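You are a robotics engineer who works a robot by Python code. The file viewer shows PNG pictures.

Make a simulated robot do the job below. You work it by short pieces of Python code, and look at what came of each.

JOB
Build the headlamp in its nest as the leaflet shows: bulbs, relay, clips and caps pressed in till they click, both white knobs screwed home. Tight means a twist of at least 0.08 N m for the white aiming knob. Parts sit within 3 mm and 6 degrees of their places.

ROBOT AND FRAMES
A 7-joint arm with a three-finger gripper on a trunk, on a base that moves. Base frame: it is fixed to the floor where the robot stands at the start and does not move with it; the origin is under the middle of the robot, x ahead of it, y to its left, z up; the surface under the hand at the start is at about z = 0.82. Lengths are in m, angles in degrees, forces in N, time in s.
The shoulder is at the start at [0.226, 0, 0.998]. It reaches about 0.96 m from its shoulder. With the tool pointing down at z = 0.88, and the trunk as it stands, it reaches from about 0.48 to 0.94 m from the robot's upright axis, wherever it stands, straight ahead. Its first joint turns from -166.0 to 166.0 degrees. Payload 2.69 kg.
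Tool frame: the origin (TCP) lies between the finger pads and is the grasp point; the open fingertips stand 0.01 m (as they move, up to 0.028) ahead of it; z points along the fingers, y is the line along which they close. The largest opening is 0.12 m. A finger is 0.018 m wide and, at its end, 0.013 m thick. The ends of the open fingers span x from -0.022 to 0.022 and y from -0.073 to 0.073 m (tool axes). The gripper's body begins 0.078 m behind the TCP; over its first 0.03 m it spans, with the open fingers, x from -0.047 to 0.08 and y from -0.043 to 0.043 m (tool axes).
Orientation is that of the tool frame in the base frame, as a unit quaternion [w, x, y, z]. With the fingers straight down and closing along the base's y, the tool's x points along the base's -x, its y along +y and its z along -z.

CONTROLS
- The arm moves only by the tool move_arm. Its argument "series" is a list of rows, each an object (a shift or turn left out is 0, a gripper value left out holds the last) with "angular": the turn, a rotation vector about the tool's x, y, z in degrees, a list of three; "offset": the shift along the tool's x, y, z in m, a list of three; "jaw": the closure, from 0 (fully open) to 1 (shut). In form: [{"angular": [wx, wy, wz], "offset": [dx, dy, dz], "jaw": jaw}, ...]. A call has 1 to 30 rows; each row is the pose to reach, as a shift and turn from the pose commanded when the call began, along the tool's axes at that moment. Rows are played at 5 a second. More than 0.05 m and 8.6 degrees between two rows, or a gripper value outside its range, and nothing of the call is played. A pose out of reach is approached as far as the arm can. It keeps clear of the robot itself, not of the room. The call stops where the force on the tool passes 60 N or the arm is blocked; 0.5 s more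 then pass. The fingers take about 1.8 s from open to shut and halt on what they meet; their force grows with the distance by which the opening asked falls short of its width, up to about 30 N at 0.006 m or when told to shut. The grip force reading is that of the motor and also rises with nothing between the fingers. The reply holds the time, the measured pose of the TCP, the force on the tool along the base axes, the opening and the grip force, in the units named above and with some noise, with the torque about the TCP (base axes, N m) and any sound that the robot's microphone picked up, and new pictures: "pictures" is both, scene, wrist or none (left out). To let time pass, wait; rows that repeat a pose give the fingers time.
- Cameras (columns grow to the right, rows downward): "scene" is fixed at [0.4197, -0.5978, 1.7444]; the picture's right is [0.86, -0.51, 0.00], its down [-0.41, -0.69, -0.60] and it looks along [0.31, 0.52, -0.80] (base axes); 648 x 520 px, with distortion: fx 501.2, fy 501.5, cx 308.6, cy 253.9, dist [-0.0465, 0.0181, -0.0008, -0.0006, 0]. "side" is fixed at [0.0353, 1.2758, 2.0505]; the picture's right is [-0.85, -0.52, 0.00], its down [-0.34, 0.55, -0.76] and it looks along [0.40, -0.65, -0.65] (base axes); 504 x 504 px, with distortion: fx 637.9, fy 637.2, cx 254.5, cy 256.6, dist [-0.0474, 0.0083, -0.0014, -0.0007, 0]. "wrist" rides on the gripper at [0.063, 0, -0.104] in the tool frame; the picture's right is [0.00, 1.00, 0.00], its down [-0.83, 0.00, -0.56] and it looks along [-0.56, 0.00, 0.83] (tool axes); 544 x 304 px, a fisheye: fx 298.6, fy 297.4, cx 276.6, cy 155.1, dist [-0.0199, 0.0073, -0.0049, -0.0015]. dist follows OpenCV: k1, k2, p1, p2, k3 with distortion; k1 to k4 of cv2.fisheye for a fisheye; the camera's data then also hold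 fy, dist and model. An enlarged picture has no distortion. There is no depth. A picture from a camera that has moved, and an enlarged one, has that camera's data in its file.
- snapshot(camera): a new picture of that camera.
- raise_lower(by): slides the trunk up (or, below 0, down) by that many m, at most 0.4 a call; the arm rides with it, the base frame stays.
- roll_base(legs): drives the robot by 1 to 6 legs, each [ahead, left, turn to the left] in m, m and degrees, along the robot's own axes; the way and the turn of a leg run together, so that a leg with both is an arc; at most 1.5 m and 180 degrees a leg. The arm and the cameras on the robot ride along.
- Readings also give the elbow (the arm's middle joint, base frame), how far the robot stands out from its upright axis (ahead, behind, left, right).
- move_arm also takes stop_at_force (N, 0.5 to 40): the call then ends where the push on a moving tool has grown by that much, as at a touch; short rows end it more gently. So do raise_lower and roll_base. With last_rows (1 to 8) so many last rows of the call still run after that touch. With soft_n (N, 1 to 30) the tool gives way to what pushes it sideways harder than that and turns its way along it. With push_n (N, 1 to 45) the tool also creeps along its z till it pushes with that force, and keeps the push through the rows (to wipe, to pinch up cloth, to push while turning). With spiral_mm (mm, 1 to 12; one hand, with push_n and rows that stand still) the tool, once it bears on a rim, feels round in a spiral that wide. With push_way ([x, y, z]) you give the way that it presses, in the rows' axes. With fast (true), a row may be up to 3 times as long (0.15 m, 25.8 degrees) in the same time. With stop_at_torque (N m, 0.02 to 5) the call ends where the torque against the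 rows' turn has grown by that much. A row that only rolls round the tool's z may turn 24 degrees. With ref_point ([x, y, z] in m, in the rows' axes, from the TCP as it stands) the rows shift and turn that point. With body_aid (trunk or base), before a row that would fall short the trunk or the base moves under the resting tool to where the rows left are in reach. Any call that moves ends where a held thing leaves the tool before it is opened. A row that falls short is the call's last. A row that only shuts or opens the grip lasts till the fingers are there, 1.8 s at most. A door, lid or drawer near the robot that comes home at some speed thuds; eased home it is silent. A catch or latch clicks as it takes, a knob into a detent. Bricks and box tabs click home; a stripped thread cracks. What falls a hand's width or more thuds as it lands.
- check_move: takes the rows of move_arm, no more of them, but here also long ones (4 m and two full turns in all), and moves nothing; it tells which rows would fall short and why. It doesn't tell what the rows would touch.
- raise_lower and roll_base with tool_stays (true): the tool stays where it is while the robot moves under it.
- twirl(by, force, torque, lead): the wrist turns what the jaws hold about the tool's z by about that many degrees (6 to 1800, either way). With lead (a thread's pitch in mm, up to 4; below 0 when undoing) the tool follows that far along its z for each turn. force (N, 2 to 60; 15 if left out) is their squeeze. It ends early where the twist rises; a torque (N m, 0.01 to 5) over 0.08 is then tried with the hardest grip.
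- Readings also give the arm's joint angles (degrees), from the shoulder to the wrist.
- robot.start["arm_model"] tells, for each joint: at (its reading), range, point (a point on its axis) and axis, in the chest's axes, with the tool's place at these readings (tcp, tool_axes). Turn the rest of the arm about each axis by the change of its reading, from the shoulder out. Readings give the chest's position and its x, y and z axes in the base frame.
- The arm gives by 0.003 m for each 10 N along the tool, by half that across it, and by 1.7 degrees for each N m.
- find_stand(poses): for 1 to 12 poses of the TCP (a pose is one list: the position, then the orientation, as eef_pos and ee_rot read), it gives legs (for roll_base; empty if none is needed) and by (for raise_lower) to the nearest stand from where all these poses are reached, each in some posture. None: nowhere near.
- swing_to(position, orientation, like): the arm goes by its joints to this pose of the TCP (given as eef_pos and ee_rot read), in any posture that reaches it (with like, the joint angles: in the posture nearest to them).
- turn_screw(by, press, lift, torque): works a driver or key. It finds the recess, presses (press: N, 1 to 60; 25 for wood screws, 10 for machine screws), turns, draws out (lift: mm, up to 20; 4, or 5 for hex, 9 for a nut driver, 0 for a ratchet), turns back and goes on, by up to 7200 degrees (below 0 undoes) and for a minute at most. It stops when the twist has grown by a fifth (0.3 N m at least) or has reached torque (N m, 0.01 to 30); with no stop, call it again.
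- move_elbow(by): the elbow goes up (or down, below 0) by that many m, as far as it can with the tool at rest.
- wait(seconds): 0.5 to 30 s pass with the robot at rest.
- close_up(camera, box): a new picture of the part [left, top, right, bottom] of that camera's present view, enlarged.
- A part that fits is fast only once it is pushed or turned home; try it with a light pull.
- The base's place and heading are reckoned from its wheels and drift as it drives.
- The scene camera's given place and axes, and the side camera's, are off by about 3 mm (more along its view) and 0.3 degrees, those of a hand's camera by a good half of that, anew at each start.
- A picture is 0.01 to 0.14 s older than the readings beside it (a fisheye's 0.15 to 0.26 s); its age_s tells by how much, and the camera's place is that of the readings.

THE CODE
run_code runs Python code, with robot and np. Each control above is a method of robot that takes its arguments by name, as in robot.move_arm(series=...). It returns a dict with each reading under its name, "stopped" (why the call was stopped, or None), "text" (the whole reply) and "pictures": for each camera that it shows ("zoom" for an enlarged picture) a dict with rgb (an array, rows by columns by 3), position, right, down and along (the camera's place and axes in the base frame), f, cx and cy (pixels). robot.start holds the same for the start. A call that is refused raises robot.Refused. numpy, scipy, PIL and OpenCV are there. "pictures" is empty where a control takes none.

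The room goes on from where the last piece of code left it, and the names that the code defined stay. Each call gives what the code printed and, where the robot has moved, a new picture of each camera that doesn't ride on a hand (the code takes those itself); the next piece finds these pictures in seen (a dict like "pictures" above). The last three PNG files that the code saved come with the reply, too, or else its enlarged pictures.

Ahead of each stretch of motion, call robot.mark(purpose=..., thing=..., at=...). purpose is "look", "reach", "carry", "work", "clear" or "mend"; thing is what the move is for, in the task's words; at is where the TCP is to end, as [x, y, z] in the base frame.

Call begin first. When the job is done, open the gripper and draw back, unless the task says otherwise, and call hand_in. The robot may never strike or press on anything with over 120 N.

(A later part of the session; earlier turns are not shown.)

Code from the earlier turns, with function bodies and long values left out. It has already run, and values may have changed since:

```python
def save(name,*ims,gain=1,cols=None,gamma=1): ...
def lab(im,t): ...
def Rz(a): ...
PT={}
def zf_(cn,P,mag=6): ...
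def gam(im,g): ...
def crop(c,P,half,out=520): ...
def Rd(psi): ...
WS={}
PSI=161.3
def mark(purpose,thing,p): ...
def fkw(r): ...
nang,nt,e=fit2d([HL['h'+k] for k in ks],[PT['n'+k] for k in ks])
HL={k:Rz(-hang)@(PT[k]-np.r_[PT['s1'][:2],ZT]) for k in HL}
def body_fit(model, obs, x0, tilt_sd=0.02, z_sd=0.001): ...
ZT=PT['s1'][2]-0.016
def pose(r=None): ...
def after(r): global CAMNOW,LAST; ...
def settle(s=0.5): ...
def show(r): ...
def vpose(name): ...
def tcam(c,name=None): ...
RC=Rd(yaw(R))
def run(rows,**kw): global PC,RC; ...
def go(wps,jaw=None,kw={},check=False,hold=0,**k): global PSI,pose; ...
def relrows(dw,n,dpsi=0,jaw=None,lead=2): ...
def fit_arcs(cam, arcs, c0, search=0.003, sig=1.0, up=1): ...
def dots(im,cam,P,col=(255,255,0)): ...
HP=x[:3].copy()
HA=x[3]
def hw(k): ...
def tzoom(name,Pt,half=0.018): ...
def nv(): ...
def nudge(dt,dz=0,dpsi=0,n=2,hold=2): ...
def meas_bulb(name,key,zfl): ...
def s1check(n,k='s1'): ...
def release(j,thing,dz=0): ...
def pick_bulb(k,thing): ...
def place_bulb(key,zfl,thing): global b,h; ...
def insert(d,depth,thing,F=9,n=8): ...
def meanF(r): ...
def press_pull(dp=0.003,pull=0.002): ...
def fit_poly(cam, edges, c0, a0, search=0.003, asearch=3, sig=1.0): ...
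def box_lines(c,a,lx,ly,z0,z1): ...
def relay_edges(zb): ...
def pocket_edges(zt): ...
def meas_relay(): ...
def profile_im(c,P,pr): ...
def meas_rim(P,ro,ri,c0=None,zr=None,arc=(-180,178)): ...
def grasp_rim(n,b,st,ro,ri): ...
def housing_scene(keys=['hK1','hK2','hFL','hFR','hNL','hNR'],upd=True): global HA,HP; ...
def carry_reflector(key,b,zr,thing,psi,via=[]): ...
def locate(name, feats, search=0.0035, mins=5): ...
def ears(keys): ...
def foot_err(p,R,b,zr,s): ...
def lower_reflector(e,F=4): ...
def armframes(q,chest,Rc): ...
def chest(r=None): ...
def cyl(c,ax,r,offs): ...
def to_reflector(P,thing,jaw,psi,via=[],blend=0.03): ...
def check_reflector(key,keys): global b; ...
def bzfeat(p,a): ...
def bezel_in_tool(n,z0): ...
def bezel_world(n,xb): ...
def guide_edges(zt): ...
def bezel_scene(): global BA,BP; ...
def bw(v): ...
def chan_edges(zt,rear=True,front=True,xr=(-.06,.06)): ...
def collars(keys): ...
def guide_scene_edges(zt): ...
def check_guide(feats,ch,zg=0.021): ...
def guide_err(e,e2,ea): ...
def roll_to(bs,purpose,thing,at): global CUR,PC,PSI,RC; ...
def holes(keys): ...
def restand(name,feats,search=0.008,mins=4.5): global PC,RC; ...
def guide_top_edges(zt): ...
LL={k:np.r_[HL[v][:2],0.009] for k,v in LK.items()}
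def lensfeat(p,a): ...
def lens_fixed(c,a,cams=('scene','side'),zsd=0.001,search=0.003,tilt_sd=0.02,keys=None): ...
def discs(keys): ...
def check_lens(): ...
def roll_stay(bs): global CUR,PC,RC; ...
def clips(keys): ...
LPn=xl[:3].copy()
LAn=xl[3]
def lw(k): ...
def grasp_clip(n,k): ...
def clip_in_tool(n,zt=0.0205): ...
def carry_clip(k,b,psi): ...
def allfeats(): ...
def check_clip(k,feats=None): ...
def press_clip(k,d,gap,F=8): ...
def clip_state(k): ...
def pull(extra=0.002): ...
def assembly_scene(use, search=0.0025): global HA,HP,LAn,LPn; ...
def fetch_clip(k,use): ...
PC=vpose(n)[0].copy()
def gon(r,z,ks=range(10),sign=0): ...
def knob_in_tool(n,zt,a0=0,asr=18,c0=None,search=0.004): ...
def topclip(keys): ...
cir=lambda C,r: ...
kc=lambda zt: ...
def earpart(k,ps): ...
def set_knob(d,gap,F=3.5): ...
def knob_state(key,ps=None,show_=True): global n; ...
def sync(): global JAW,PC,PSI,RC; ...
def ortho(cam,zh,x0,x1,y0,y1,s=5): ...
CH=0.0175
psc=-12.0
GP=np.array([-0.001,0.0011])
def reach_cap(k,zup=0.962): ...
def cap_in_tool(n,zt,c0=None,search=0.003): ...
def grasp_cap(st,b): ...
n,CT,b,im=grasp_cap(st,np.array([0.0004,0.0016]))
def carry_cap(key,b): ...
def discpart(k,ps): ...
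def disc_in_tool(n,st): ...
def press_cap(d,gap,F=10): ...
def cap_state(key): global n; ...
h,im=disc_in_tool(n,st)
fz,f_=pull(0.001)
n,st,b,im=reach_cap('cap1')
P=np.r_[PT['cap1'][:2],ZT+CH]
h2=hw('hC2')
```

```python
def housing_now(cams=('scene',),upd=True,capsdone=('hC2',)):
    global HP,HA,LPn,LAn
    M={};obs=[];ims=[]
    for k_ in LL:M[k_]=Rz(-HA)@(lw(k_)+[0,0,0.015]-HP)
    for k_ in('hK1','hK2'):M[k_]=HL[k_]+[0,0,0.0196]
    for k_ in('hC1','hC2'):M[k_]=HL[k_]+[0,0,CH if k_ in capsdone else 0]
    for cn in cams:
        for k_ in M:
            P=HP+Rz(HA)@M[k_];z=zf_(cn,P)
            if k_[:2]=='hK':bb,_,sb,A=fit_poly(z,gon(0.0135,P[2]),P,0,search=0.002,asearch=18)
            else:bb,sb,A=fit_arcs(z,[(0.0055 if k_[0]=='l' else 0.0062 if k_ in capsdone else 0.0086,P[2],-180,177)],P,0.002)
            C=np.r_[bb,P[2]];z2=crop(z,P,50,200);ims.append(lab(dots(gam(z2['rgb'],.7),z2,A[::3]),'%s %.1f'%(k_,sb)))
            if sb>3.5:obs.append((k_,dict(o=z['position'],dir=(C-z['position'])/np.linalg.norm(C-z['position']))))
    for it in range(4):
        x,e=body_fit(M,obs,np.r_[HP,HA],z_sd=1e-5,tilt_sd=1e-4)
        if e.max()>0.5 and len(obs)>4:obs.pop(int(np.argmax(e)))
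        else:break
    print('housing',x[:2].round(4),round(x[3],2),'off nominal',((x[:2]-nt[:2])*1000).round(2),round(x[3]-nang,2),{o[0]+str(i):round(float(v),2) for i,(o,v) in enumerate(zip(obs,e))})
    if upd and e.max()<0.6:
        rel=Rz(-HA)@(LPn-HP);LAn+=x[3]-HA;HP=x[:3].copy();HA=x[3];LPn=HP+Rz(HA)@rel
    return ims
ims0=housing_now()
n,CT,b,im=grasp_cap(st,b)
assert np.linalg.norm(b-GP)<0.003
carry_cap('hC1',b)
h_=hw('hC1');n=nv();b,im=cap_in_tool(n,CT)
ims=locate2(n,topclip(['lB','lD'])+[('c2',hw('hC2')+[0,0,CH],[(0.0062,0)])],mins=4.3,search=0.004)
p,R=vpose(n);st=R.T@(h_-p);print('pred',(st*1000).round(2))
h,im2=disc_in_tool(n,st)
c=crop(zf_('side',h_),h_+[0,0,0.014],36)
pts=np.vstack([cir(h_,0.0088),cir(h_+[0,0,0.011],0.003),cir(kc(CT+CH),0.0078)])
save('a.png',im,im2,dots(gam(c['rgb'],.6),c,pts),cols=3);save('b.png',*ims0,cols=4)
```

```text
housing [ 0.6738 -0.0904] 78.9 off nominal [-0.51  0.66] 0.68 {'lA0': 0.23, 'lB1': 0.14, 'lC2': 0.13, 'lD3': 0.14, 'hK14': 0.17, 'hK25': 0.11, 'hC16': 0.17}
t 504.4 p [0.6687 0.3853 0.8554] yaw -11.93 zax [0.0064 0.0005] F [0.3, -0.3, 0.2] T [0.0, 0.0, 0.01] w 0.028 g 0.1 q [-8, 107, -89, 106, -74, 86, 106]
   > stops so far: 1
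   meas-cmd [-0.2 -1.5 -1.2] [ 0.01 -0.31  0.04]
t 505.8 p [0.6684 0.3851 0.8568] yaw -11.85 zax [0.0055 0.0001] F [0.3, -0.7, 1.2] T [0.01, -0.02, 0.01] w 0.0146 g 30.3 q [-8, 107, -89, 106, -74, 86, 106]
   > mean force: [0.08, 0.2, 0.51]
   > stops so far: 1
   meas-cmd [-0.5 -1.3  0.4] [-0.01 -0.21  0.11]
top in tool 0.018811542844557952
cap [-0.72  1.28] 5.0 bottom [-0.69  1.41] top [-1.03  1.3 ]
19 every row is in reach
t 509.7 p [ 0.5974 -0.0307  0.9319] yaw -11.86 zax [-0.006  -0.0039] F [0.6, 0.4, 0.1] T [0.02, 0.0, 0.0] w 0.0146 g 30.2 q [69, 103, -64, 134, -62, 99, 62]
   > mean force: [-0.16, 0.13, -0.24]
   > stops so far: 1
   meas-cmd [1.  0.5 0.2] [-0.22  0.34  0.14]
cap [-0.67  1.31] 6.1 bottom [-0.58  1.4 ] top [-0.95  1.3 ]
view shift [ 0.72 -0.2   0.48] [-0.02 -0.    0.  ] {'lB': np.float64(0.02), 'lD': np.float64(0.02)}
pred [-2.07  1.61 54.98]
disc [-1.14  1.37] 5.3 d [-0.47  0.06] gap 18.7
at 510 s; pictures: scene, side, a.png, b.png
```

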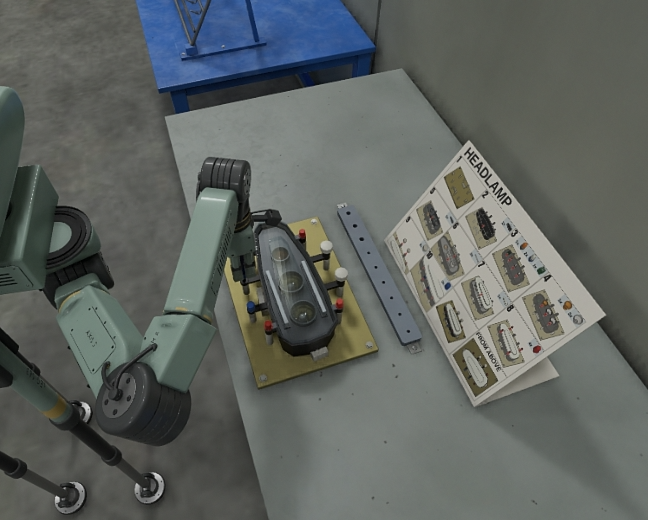

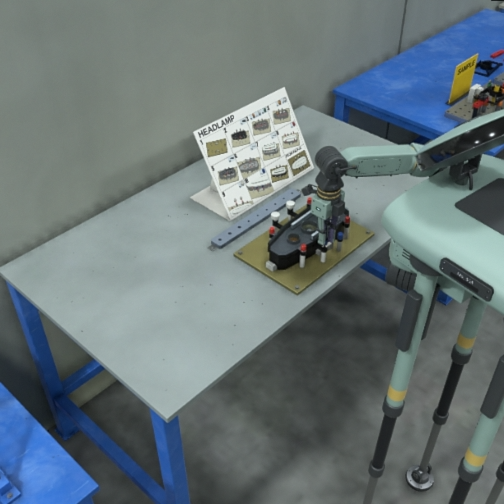

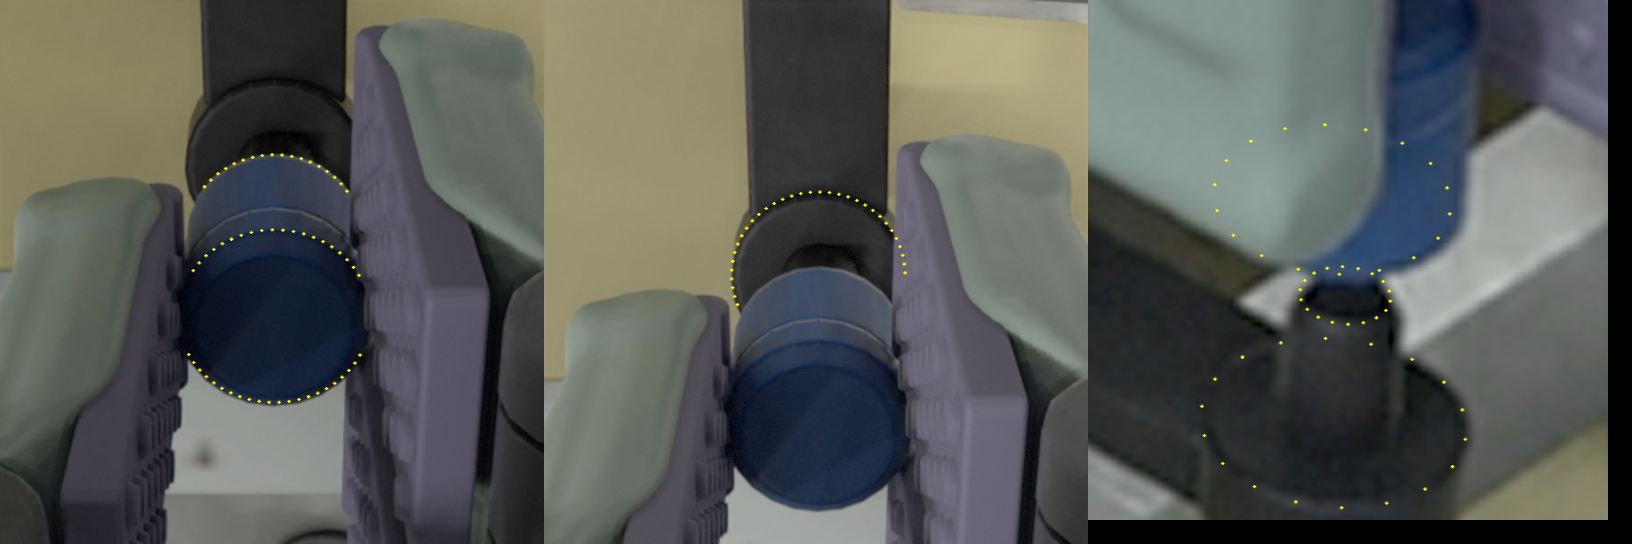

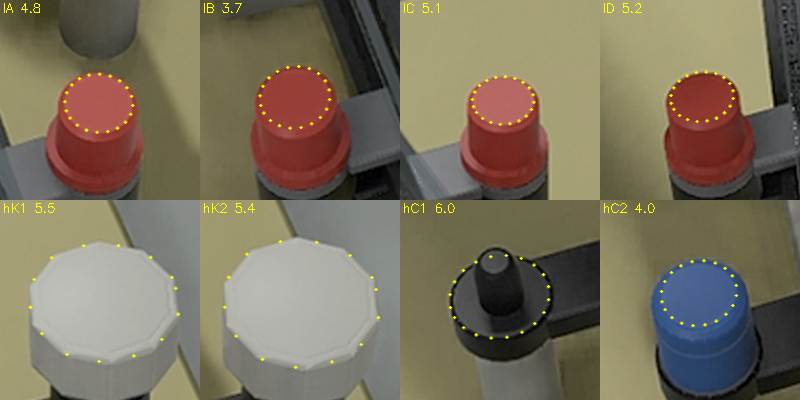

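```python
r=press_cap((h+st[:2])/2-b,st[2]-CT-CH);g_=cap_state('hC1')
```

```text
t 512.8 p [ 0.597  -0.0312  0.9136] yaw -11.90 zax [-0.0022 -0.0028] F [0.0, 0.1, -1.1] T [0.01, -0.03, -0.02] w 0.0146 g 29.8 q [69, 102, -66, 136, -64, 98, 63]
   > heard: snap
   > stops so far: 1
   > stopped in row 12: the force on the tool changed by as much as was asked; the commanded pose now lies on the row's line, as far along as the tool got
   meas-cmd [0. 0. 0.] [-0.13  0.07  0.08]
view shift [0.35 0.23 0.59] [-0.03 -0.   -0.02] {'lB': np.float64(0.02), 'lD': np.float64(0.02)}
cap [-0.69  1.31] 5.5 bottom [-0.62  1.43] top [-1.02  1.34]
gap 0.4 d [-0.85  0.19]
at 513 s; pictures: scene, side, a.png
```

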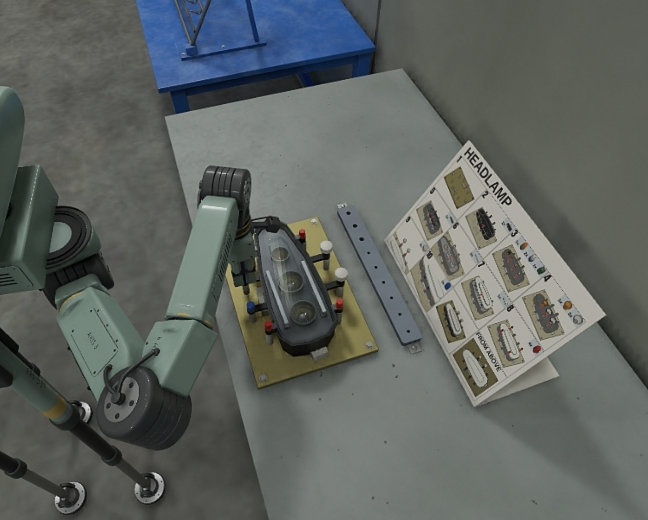

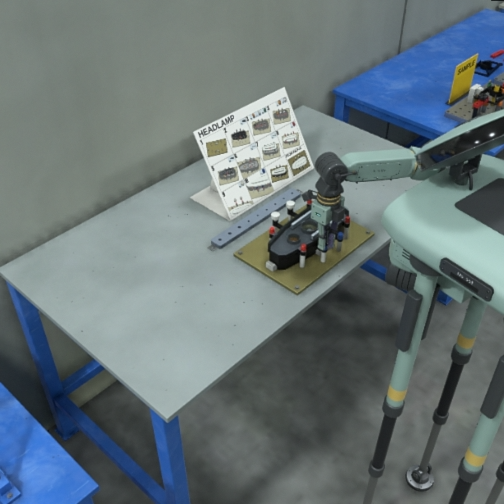

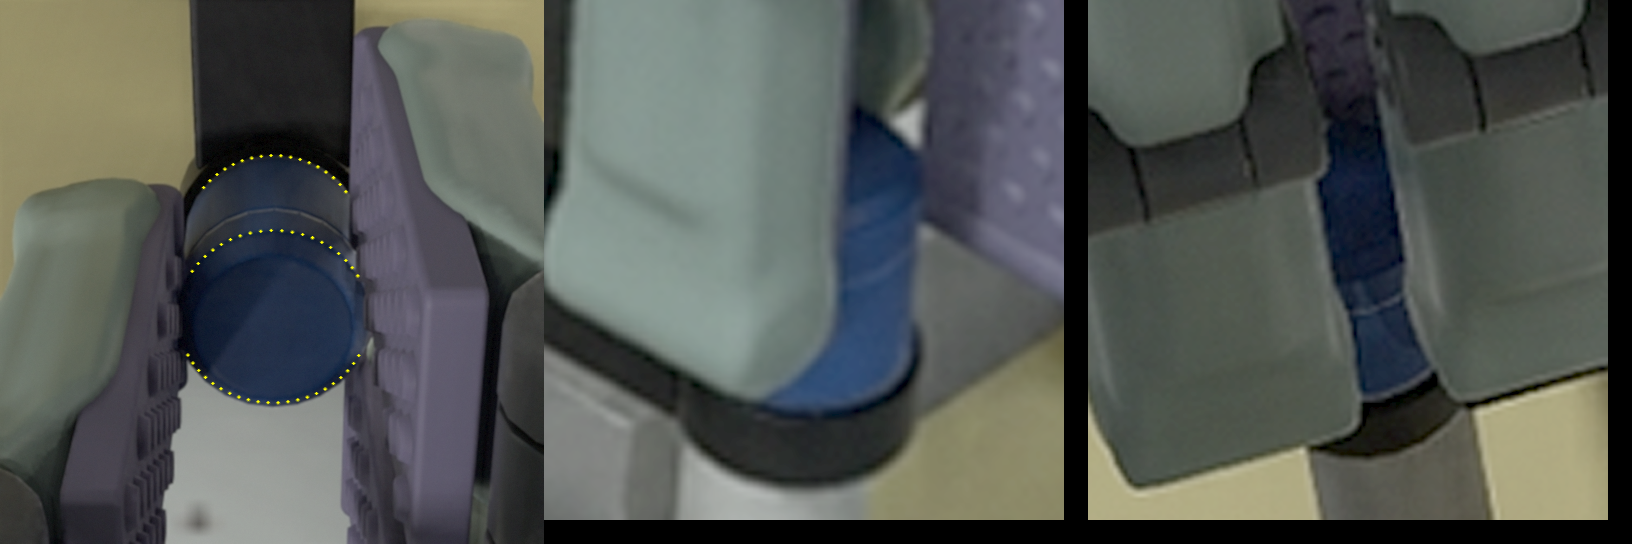

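```python
fz,f_=pull(0.0012);print(fz,f_)
```

```text
t 513.6 p [ 0.5975 -0.0314  0.9134] yaw -11.86 zax [-0.0016 -0.0007] F [0.4, -0.7, -3.7] T [0.03, -0.08, 0.04] w 0.0146 g 29.7 q [69, 102, -66, 136, -64, 98, 63]
   > mean force: [0.71, -0.24, -4.05]
   > stops so far: 1
   meas-cmd [ 0.4 -0.2 -1.4] [0.01 0.03 0.1 ]
-4.05 0.0012
at 514 s; pictures: scene, side
```

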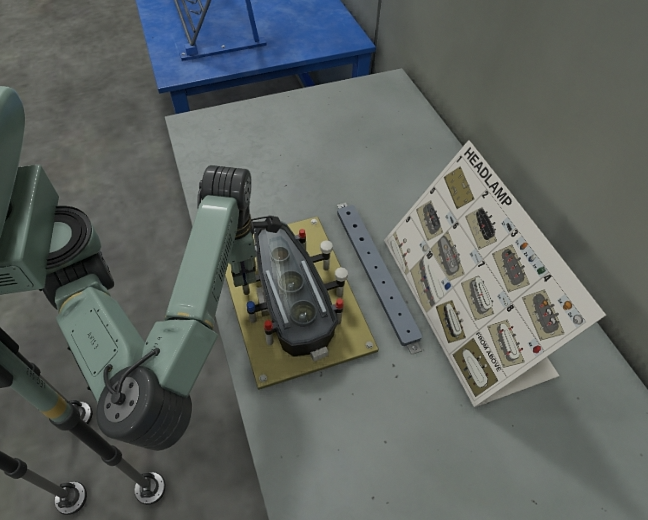

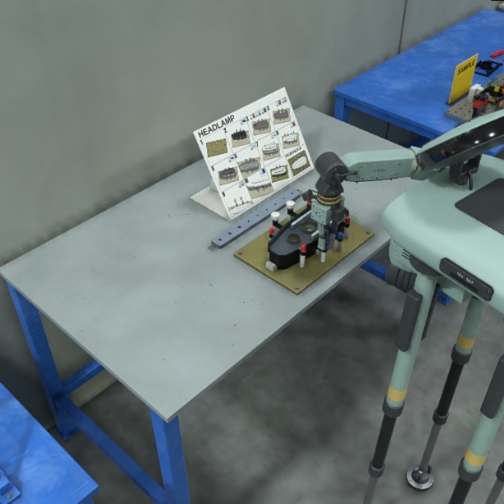

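```python
end=np.r_[PC[:2],1.06]
mark('clear','blue cap',end)
run([dict(offset=[0,0,0.0012],jaw=0.78)])
r=go([(end,PSI)],jaw=0.0,jawspan=(0.35,1.0),hold=1,check=True);assert r is not None
ims0=housing_now(('scene','side'),capsdone=('hC1','hC2'))
cen=hw([0,0,0.05])
save('a.png',gam(zf_('scene',cen,3)['rgb'],.75),gam(zf_('side',cen,4.2)['rgb'],.75),cols=2);save('b.png',*ims0,cols=8)
n=nv();save('c.png',WS[n]['rgb'])
```

```text
t 514.4 p [ 0.5974 -0.0314  0.915 ] yaw -11.91 zax [-0.003  -0.0018] F [-0.4, -0.1, -0.6] T [0.0, -0.01, -0.04] w 0.0263 g 0.1 q [69, 102, -66, 136, -64, 98, 63]
   > stops so far: 1
   meas-cmd [ 0.2 -0.1  1.6] [-0.05  0.1   0.04]
7 every row is in reach
t 516.2 p [ 0.5986 -0.031   1.0608] yaw -12.03 zax [-0.0012 -0.0022] F [-0.2, 0.3, 0.5] T [-0.01, 0.0, 0.01] w 0.12 g 0.2 q [67, 113, -50, 120, -48, 109, 60]
   > stops so far: 1
   meas-cmd [1.4 0.2 0.8] [-0.13  0.07 -0.03]
housing [ 0.6736 -0.0919] 79.59 off nominal [-0.65 -0.85] 1.38 {'lA0': 0.29, 'lB1': 0.66, 'lC2': 0.21, 'hK13': 0.23, 'hK24': 0.11, 'lB5': 0.86, 'lC6': 0.36, 'lD7': 0.39, 'hK18': 0.39, 'hK29': 0.51, 'hC210': 0.41}
at 516 s; pictures: scene, side, a.png, b.png, c.png
```

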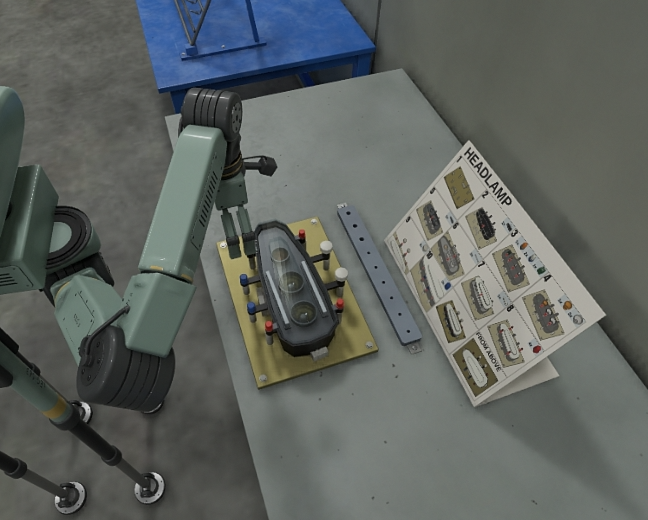

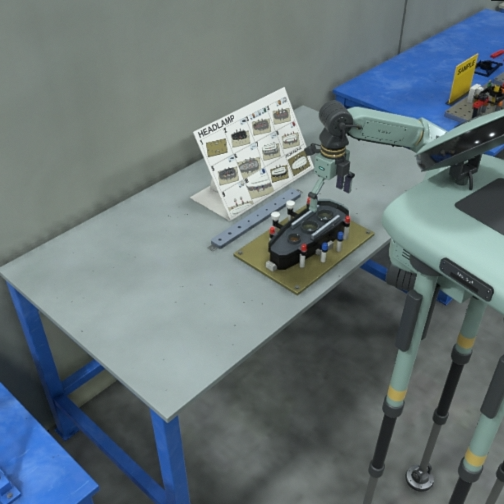

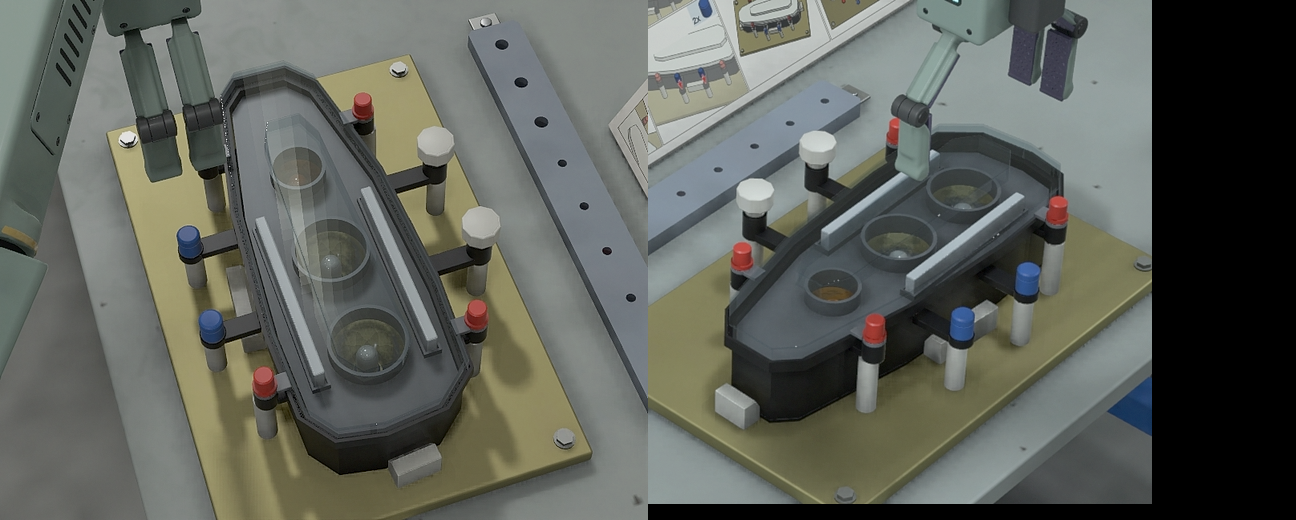

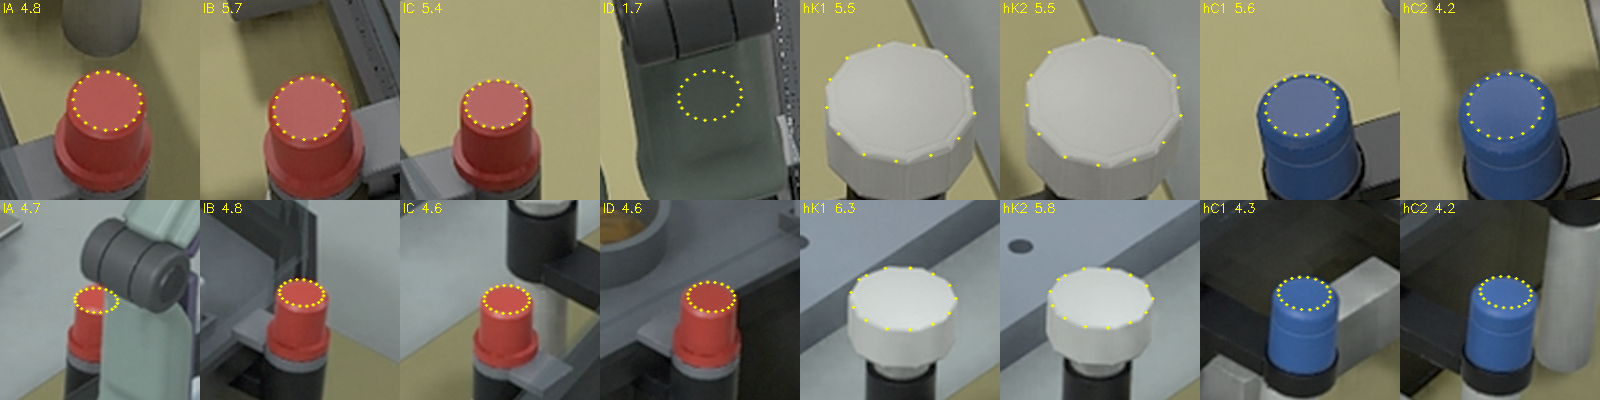

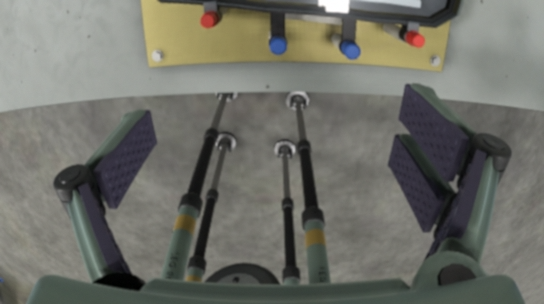

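```python
print(nt,nang,HP,HA)
keys=['hFL','hFR','hNL','hNR','hK1','hK2','hC1','hC2']
def offs(xy,a):
    return {k_:round(float(np.linalg.norm((np.r_[xy,0]+Rz(a)@HL[k_]-np.r_[nt[:2],0]-Rz(nang)@HL[k_])[:2])*1000),2) for k_ in keys}
print(offs(np.array([0.6736,-0.0919]),79.59));print(offs(np.array([0.6738,-0.0904]),78.9))
ims=[]
for cn in('scene','side'):
    for k_ in keys:
        Pn=np.r_[nt[:2],HP[2]]+Rz(nang)@HL[k_];Pb=np.r_[Pn[:2],HP[2]]
        c=crop(zf_(cn,Pn-[0,0,0.02]),Pn-[0,0,0.02],125 if cn=='scene' else 105,400)
        zt=HP[2]+(0.042 if k_[1]!='C' else 0.039)
        ims.append(lab(dots(gam(c['rgb'],.7),c,np.vstack([cir(np.r_[Pn[:2],ZT+0.008],0.007),cir(Pn,0.0088)])),k_))
save('a.png',*ims[:8],cols=4);save('b.png',*ims[8:],cols=4)
```

```text
[ 0.67427029 -0.09107296] 78.21631472062438 [ 0.67375917 -0.09041423  0.83245098] 78.89814595428821
{'hFL': 2.99, 'hFR': 1.79, 'hNL': 3.75, 'hNR': 3.14, 'hK1': 2.1, 'hK2': 1.44, 'hC1': 3.4, 'hC2': 3.15}
{'hFL': 2.22, 'hFR': 1.5, 'hNL': 1.82, 'hNR': 0.55, 'hK1': 2.06, 'hK2': 1.77, 'hC1': 1.2, 'hC2': 0.59}
at 516 s; pictures: a.png, b.png
```

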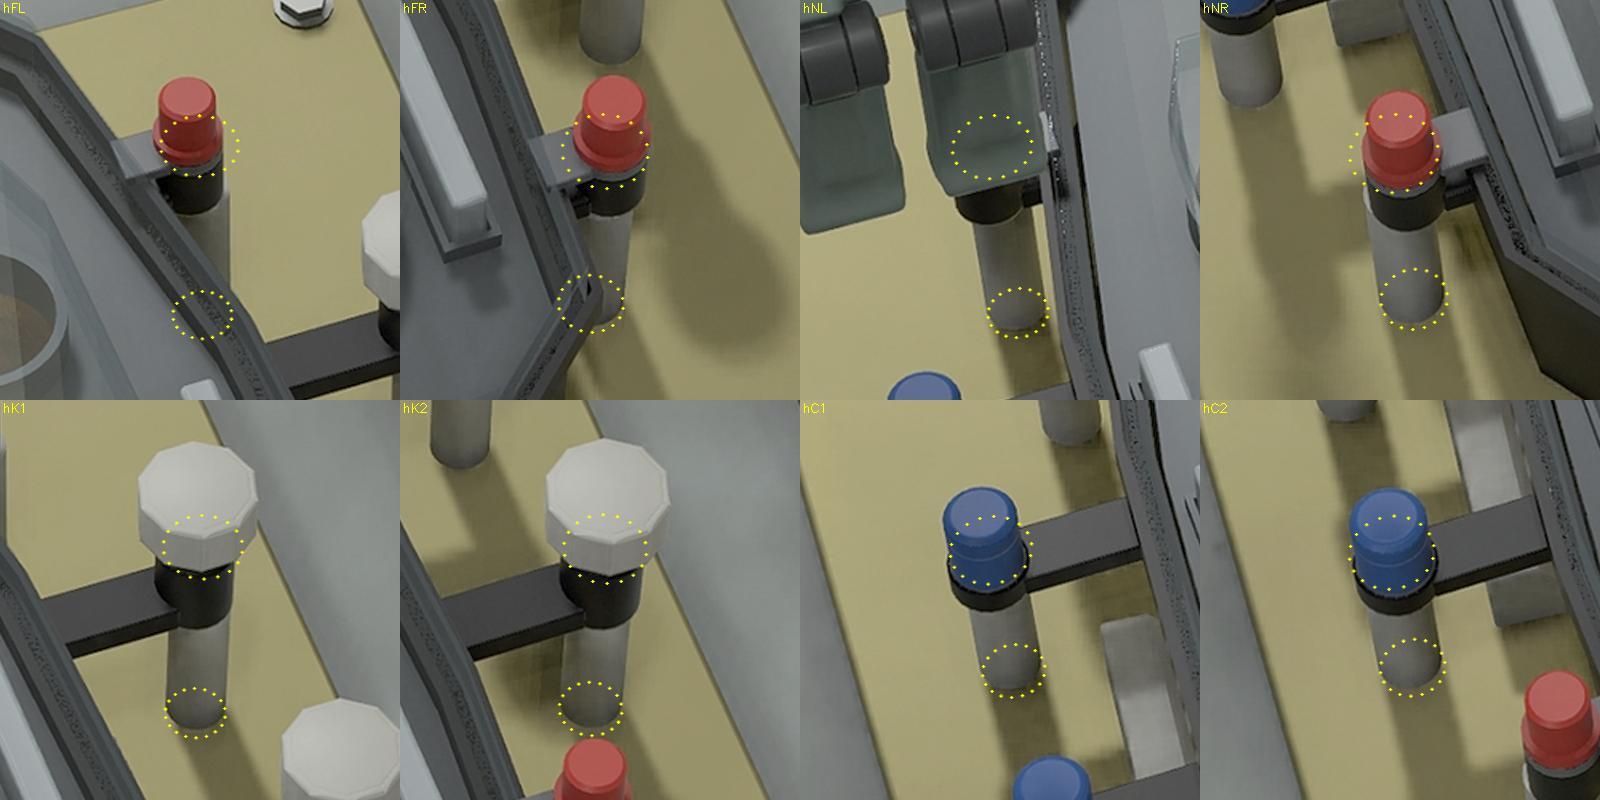

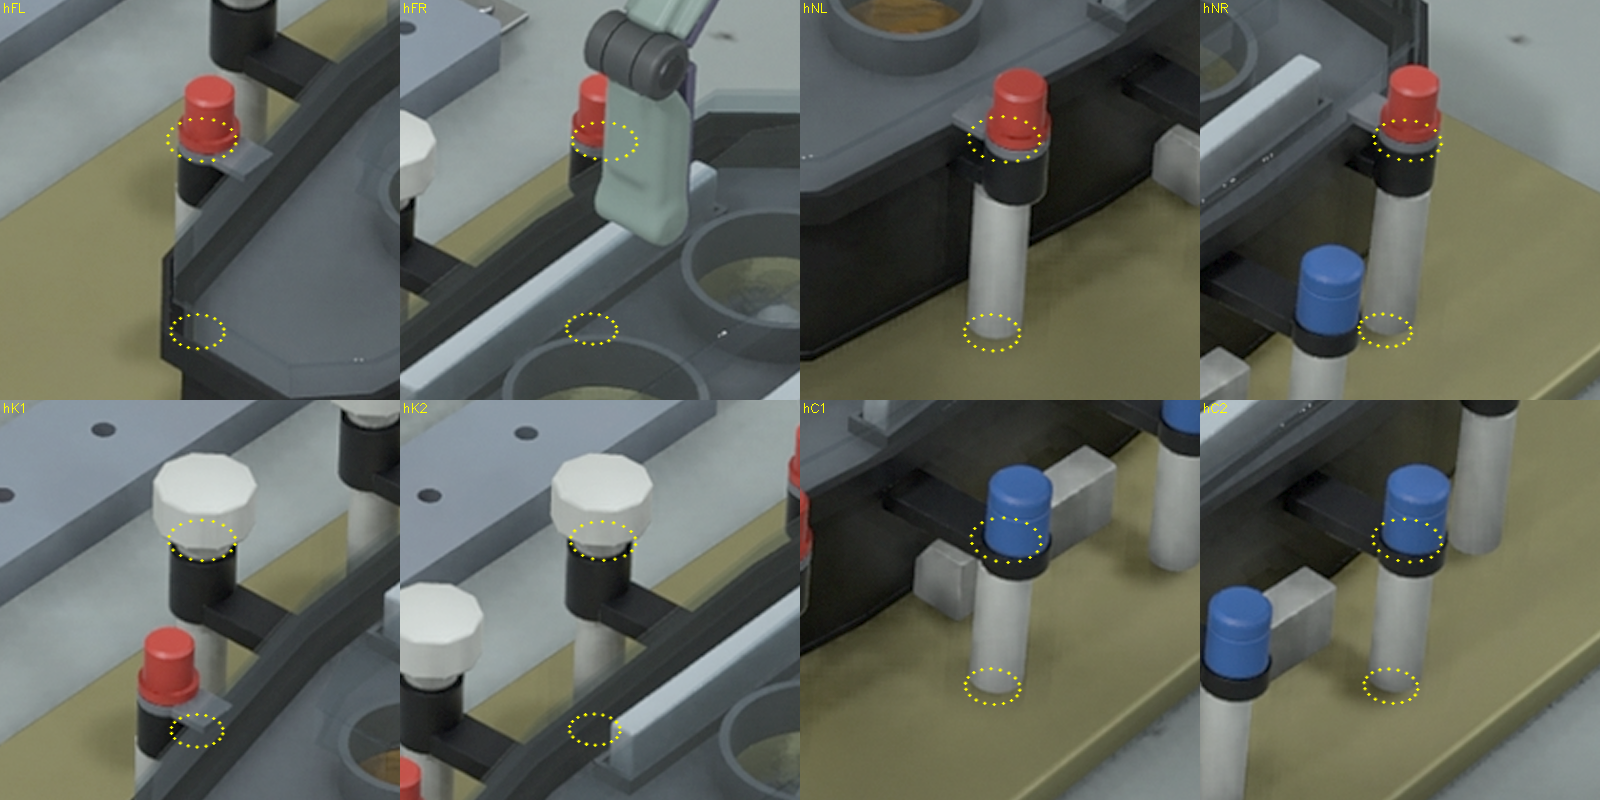

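```python
def housing_fit(skip=(),upd=True):
    global HP,HA,LPn,LAn
    M={k_:np.r_[HL[k_][:2],0.078] for k_ in('hFL','hFR','hNL','hNR')}
    for k_ in('hK1','hK2'):M[k_]=HL[k_]+[0,0,0.0196]
    for k_ in('hC1','hC2'):M[k_]=HL[k_]+[0,0,0.017]
    obs=[];ims=[]
    for cn in('scene','side'):
        for k_ in M:
            if (cn,k_) in skip or k_ in skip:continue
            P=HP+Rz(HA)@M[k_];z=zf_(cn,P)
            if k_[:2]=='hK':bb,_,sb,A=fit_poly(z,gon(0.0135,P[2]),P,0,search=0.004,asearch=18)
            else:
                rt,ro=(0.0062,0.0078) if k_[1]=='C' else (0.0055,0.0064)
                az=np.degrees(np.arctan2(*(P-z['position'])[1::-1]))
                bb,sb,A=fit_arcs(z,[(rt,P[2],-180,177),(ro,P[2]-0.0013,az-100,az+100)],P,0.004)
            C=np.r_[bb,P[2]];z2=crop(z,P,50,200);ims.append(lab(dots(gam(z2['rgb'],.7),z2,A[::3]),'%s %.1f'%(k_,sb)))
            if sb>3.8:obs.append((k_,dict(o=z['position'],dir=(C-z['position'])/np.linalg.norm(C-z['position']))))
    for it in range(5):
        x,e=body_fit(M,obs,np.r_[HP,HA],z_sd=3e-4,tilt_sd=1e-4)
        if e.max()>0.6 and len(obs)>6:obs.pop(int(np.argmax(e)))
        else:break
    print('housing',x[:3].round(4),round(x[3],2),'off nominal',((x[:2]-nt[:2])*1000).round(2),round(x[3]-nang,2),{o[0]+str(i):round(float(v),2) for i,(o,v) in enumerate(zip(obs,e))})
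    print(offs(x[:2],x[3]))
    if upd and e.max()<0.8:
        rel=Rz(-HA)@(LPn-HP);LAn+=x[3]-HA;HP=np.r_[x[:2],HP[2]];HA=x[3];LPn=HP+Rz(HA)@rel
    return ims
ims=housing_fit(skip=[('scene','hNL'),('side','hFR')]);save('a.png',*ims,cols=7)
```

```text
housing [ 0.6737 -0.0917  0.8331] 79.4 off nominal [-0.61 -0.65] 1.19 {'hFL0': 0.04, 'hFR1': 0.21, 'hNR2': 0.07, 'hK13': 0.16, 'hK24': 0.22, 'hC15': 0.25, 'hC26': 0.57, 'hFL7': 0.21, 'hNL8': 0.22, 'hNR9': 0.47, 'hK110': 0.1, 'hK211': 0.19}
{'hFL': 2.62, 'hFR': 1.54, 'hNL': 3.24, 'hNR': 2.64, 'hK1': 1.88, 'hK2': 1.29, 'hC1': 2.91, 'hC2': 2.66}
at 516 s; pictures: a.png
```

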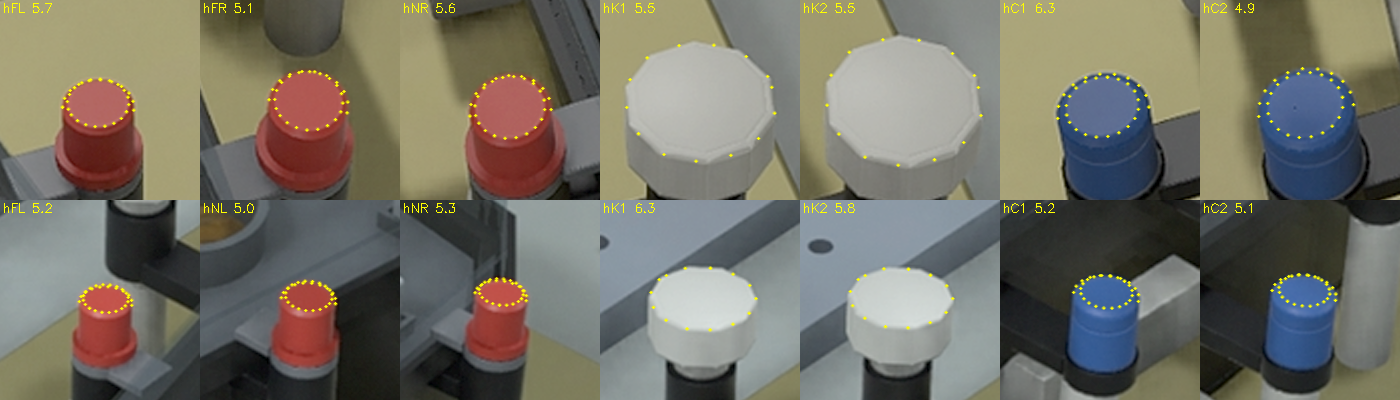

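```python
Pn=np.r_[nt[:2],HP[2]]+Rz(nang)@HL['hC1'];Pc=hw('hC1');Rq=Rd(psc)
dt=Rq.T@(Pn-Pc);print('needed, tool axes',(dt*1000).round(2))
aim=Pc+Rq@np.array([dt[0]*0.5,dt[1],0])
tg_=np.r_[aim[:2],Pc[2]+CH+0.0185]-Rq@np.r_[GP,0]
mark('mend','housing',tg_)
r=go([(np.r_[tg_[:2],0.96],psc),(tg_,psc)],jaw=0.74,jawspan=(0.0,0.55),blend=0.02,hold=2,acc=0.3,check=True);assert r is not None
n=nv();ims=locate2(n,[(k_,np.r_[hw(k_)[:2],HP[2]+0.078],[(0.0055,0)]) for k_ in('hNL','hNR')],mins=4.3,search=0.004)
p,R=vpose(n);st=R.T@(Pc+[0,0,CH]-p);print('pred',(st*1000).round(2));b,im=cap_in_tool(n,st[2],st[:2])
print('nominal in tool',((R.T@(Pn-p))*1000).round(2))
save('a.png',im,*ims,cols=3)
```

```text
needed, tool axes [ 1.3 -2.6  0. ]
10 every row is in reach
t 518.3 p [ 0.5959 -0.0307  0.9152] yaw -12.01 zax [-0.002  -0.0025] F [-0.5, -0.9, 0.1] T [0.02, 0.04, -0.01] w 0.0312 g 0.1 q [69, 102, -66, 136, -64, 98, 63]
   > mean force: [0.47, -0.14, -0.05]
   > stops so far: 1
   meas-cmd [-1.4  0.2  1.7] [-0.14  0.12 -0.01]
view shift [-0.37 -0.6  -0.2 ] [ 0.03 -0.    0.09] {'hNL': np.float64(0.04), 'hNR': np.float64(0.04)}
pred [1.000e-02 2.940e+00 2.005e+01]
cap [-0.15  2.95] 5.0 bottom [0.47 2.95] top [-0.11  2.95]
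nominal in tool [ 1.35  0.31 37.54]
at 518 s; pictures: scene, side, a.png
```

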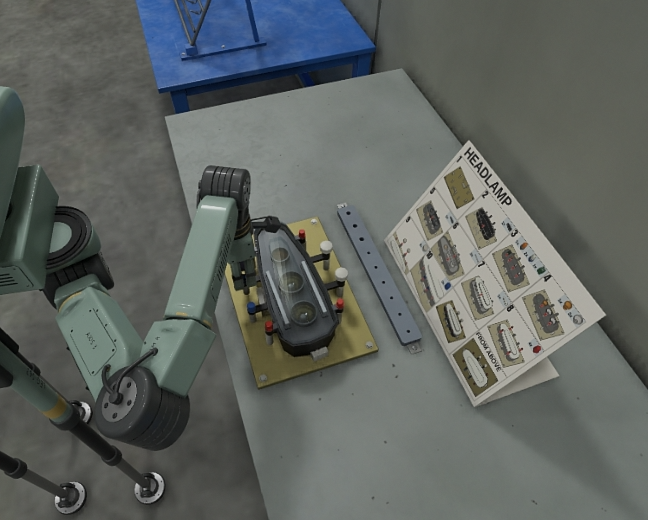

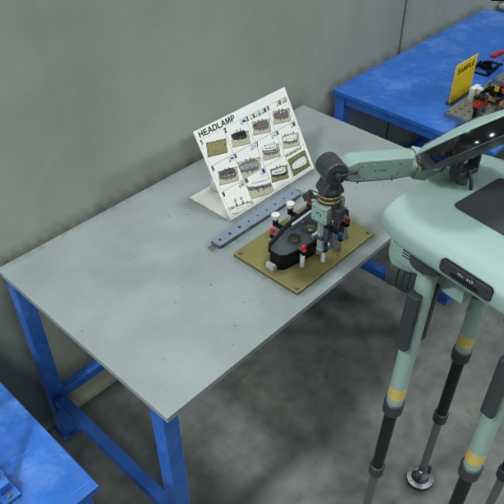

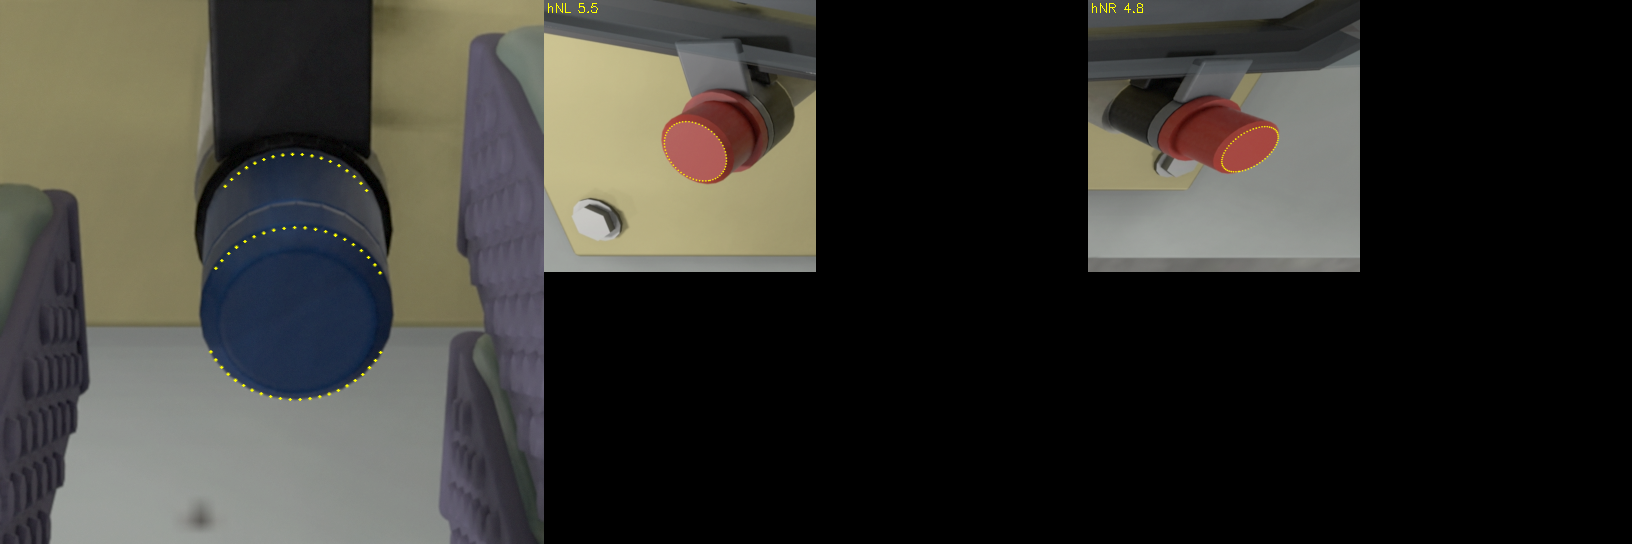

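```python
dw=R@np.array([0.0018,-0.0013,0]);dw[2]=0
mark('mend','housing',p+dw)
rows=[dict(jaw=1.0)]+relrows(dw,3,dpsi=-0.6,lead=1);rows+=[rows[-1]]*2
r=run(rows)
ims=housing_fit(skip=['hC1',('scene','hNL'),('side','hFR')]);save('a.png',*ims,cols=6)
```

```text
t 520.3 p [ 0.5963 -0.031   0.9131] yaw -12.44 zax [-0.0036  0.0008] F [-2.0, -2.7, 0.1] T [-0.13, 0.09, 0.01] w 0.0152 g 29.6 q [69, 102, -66, 136, -64, 97, 63]
   > mean force: [-2.38, -2.28, 0.13]
   > stops so far: 1
   meas-cmd [-2.7 -1.  -0.7] [0.07 0.19 0.16]
housing [ 0.6744 -0.0907  0.833 ] 78.53 off nominal [0.14 0.34] 0.31 {'hFL0': 0.01, 'hFR1': 0.19, 'hNR2': 0.08, 'hK13': 0.22, 'hK24': 0.15, 'hC25': 0.59, 'hFL6': 0.29, 'hNL7': 0.21, 'hNR8': 0.35, 'hK19': 0.16, 'hK210': 0.07}
{'hFL': 0.84, 'hFR': 0.93, 'hNL': 0.48, 'hNR': 0.55, 'hK1': 0.89, 'hK2': 0.92, 'hC1': 0.19, 'hC2': 0.26}
at 520 s; pictures: scene, side, a.png
```

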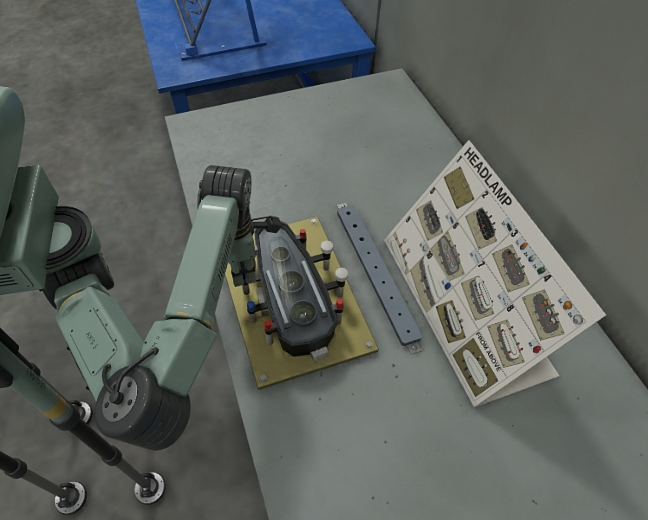

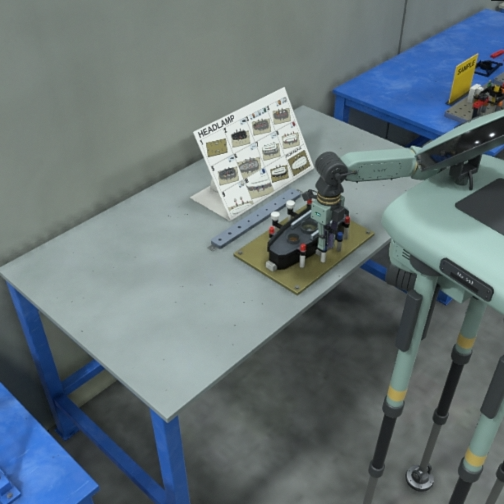

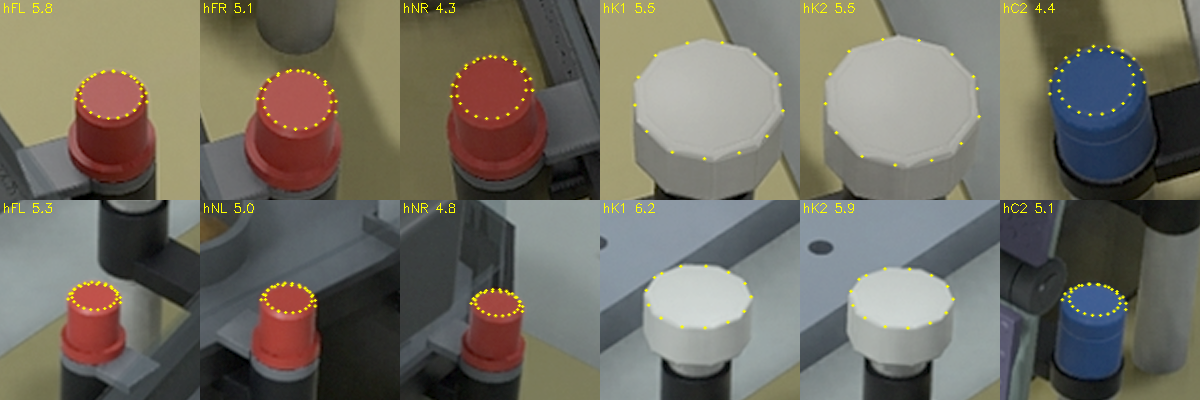

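```python
end=np.r_[PC[:2],1.06]
mark('clear','housing',end)
run([dict(jaw=0.74)])
r=go([(end,PSI)],jaw=0.0,jawspan=(0.35,1.0),hold=1,check=True);assert r is not None
ims=housing_fit(skip=[('scene','hNL'),('side','hFR')]);save('b.png',*ims,cols=7)
cen=hw([0,0,0.05])
save('a.png',gam(zf_('scene',cen,3)['rgb'],.75),gam(zf_('side',cen,4.2)['rgb'],.75),cols=2)
ims=[]
for k_ in('hFL','hK1','hK2','hNL','hC1','hC2','hNR'):
    P=hw(k_)+[0,0,0.005];ims.append(lab(gam(crop(zf_('side',P),P,45,380)['rgb'],.7),k_))
P=hw('hFR')+[0,0,0.005];ims.append(lab(gam(crop(zf_('scene',P),P,55,380)['rgb'],.7),'hFR'))
save('c.png',*ims,cols=4)
```

```text
t 521.1 p [ 0.5987 -0.0301  0.9142] yaw -12.42 zax [-0.0047  0.0003] F [0.3, -0.8, -0.3] T [0.01, 0.03, 0.02] w 0.0309 g 0.1 q [69, 102, -66, 136, -64, 97, 63]
   > mean force: [-1.08, -0.54, -0.02]
   > stops so far: 1
   meas-cmd [0.2 0.1 0.5] [0.03 0.22 0.16]
7 every row is in reach
t 522.9 p [ 0.5971 -0.0295  1.0606] yaw -12.12 zax [ 0.0039 -0.0056] F [-0.2, -0.3, 0.5] T [0.0, 0.0, 0.02] w 0.1201 g 0.0 q [67, 112, -50, 120, -49, 109, 60]
   > stops so far: 1
   meas-cmd [-1.3  0.8  0.6] [-0.32 -0.22 -0.12]
housing [ 0.6746 -0.0908  0.8331] 78.49 off nominal [0.28 0.3 ] 0.27 {'hFL0': 0.09, 'hFR1': 0.14, 'hNR2': 0.21, 'hK13': 0.2, 'hK24': 0.15, 'hC15': 0.26, 'hC26': 0.48, 'hFL7': 0.09, 'hNL8': 0.17, 'hNR9': 0.4, 'hK110': 0.15, 'hK211': 0.13}
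{'hFL': 0.69, 'hFR': 0.94, 'hNL': 0.27, 'hNR': 0.63, 'hK1': 0.8, 'hK2': 0.89, 'hC1': 0.06, 'hC2': 0.36}
at 523 s; pictures: scene, side, b.png, a.png, c.png
```

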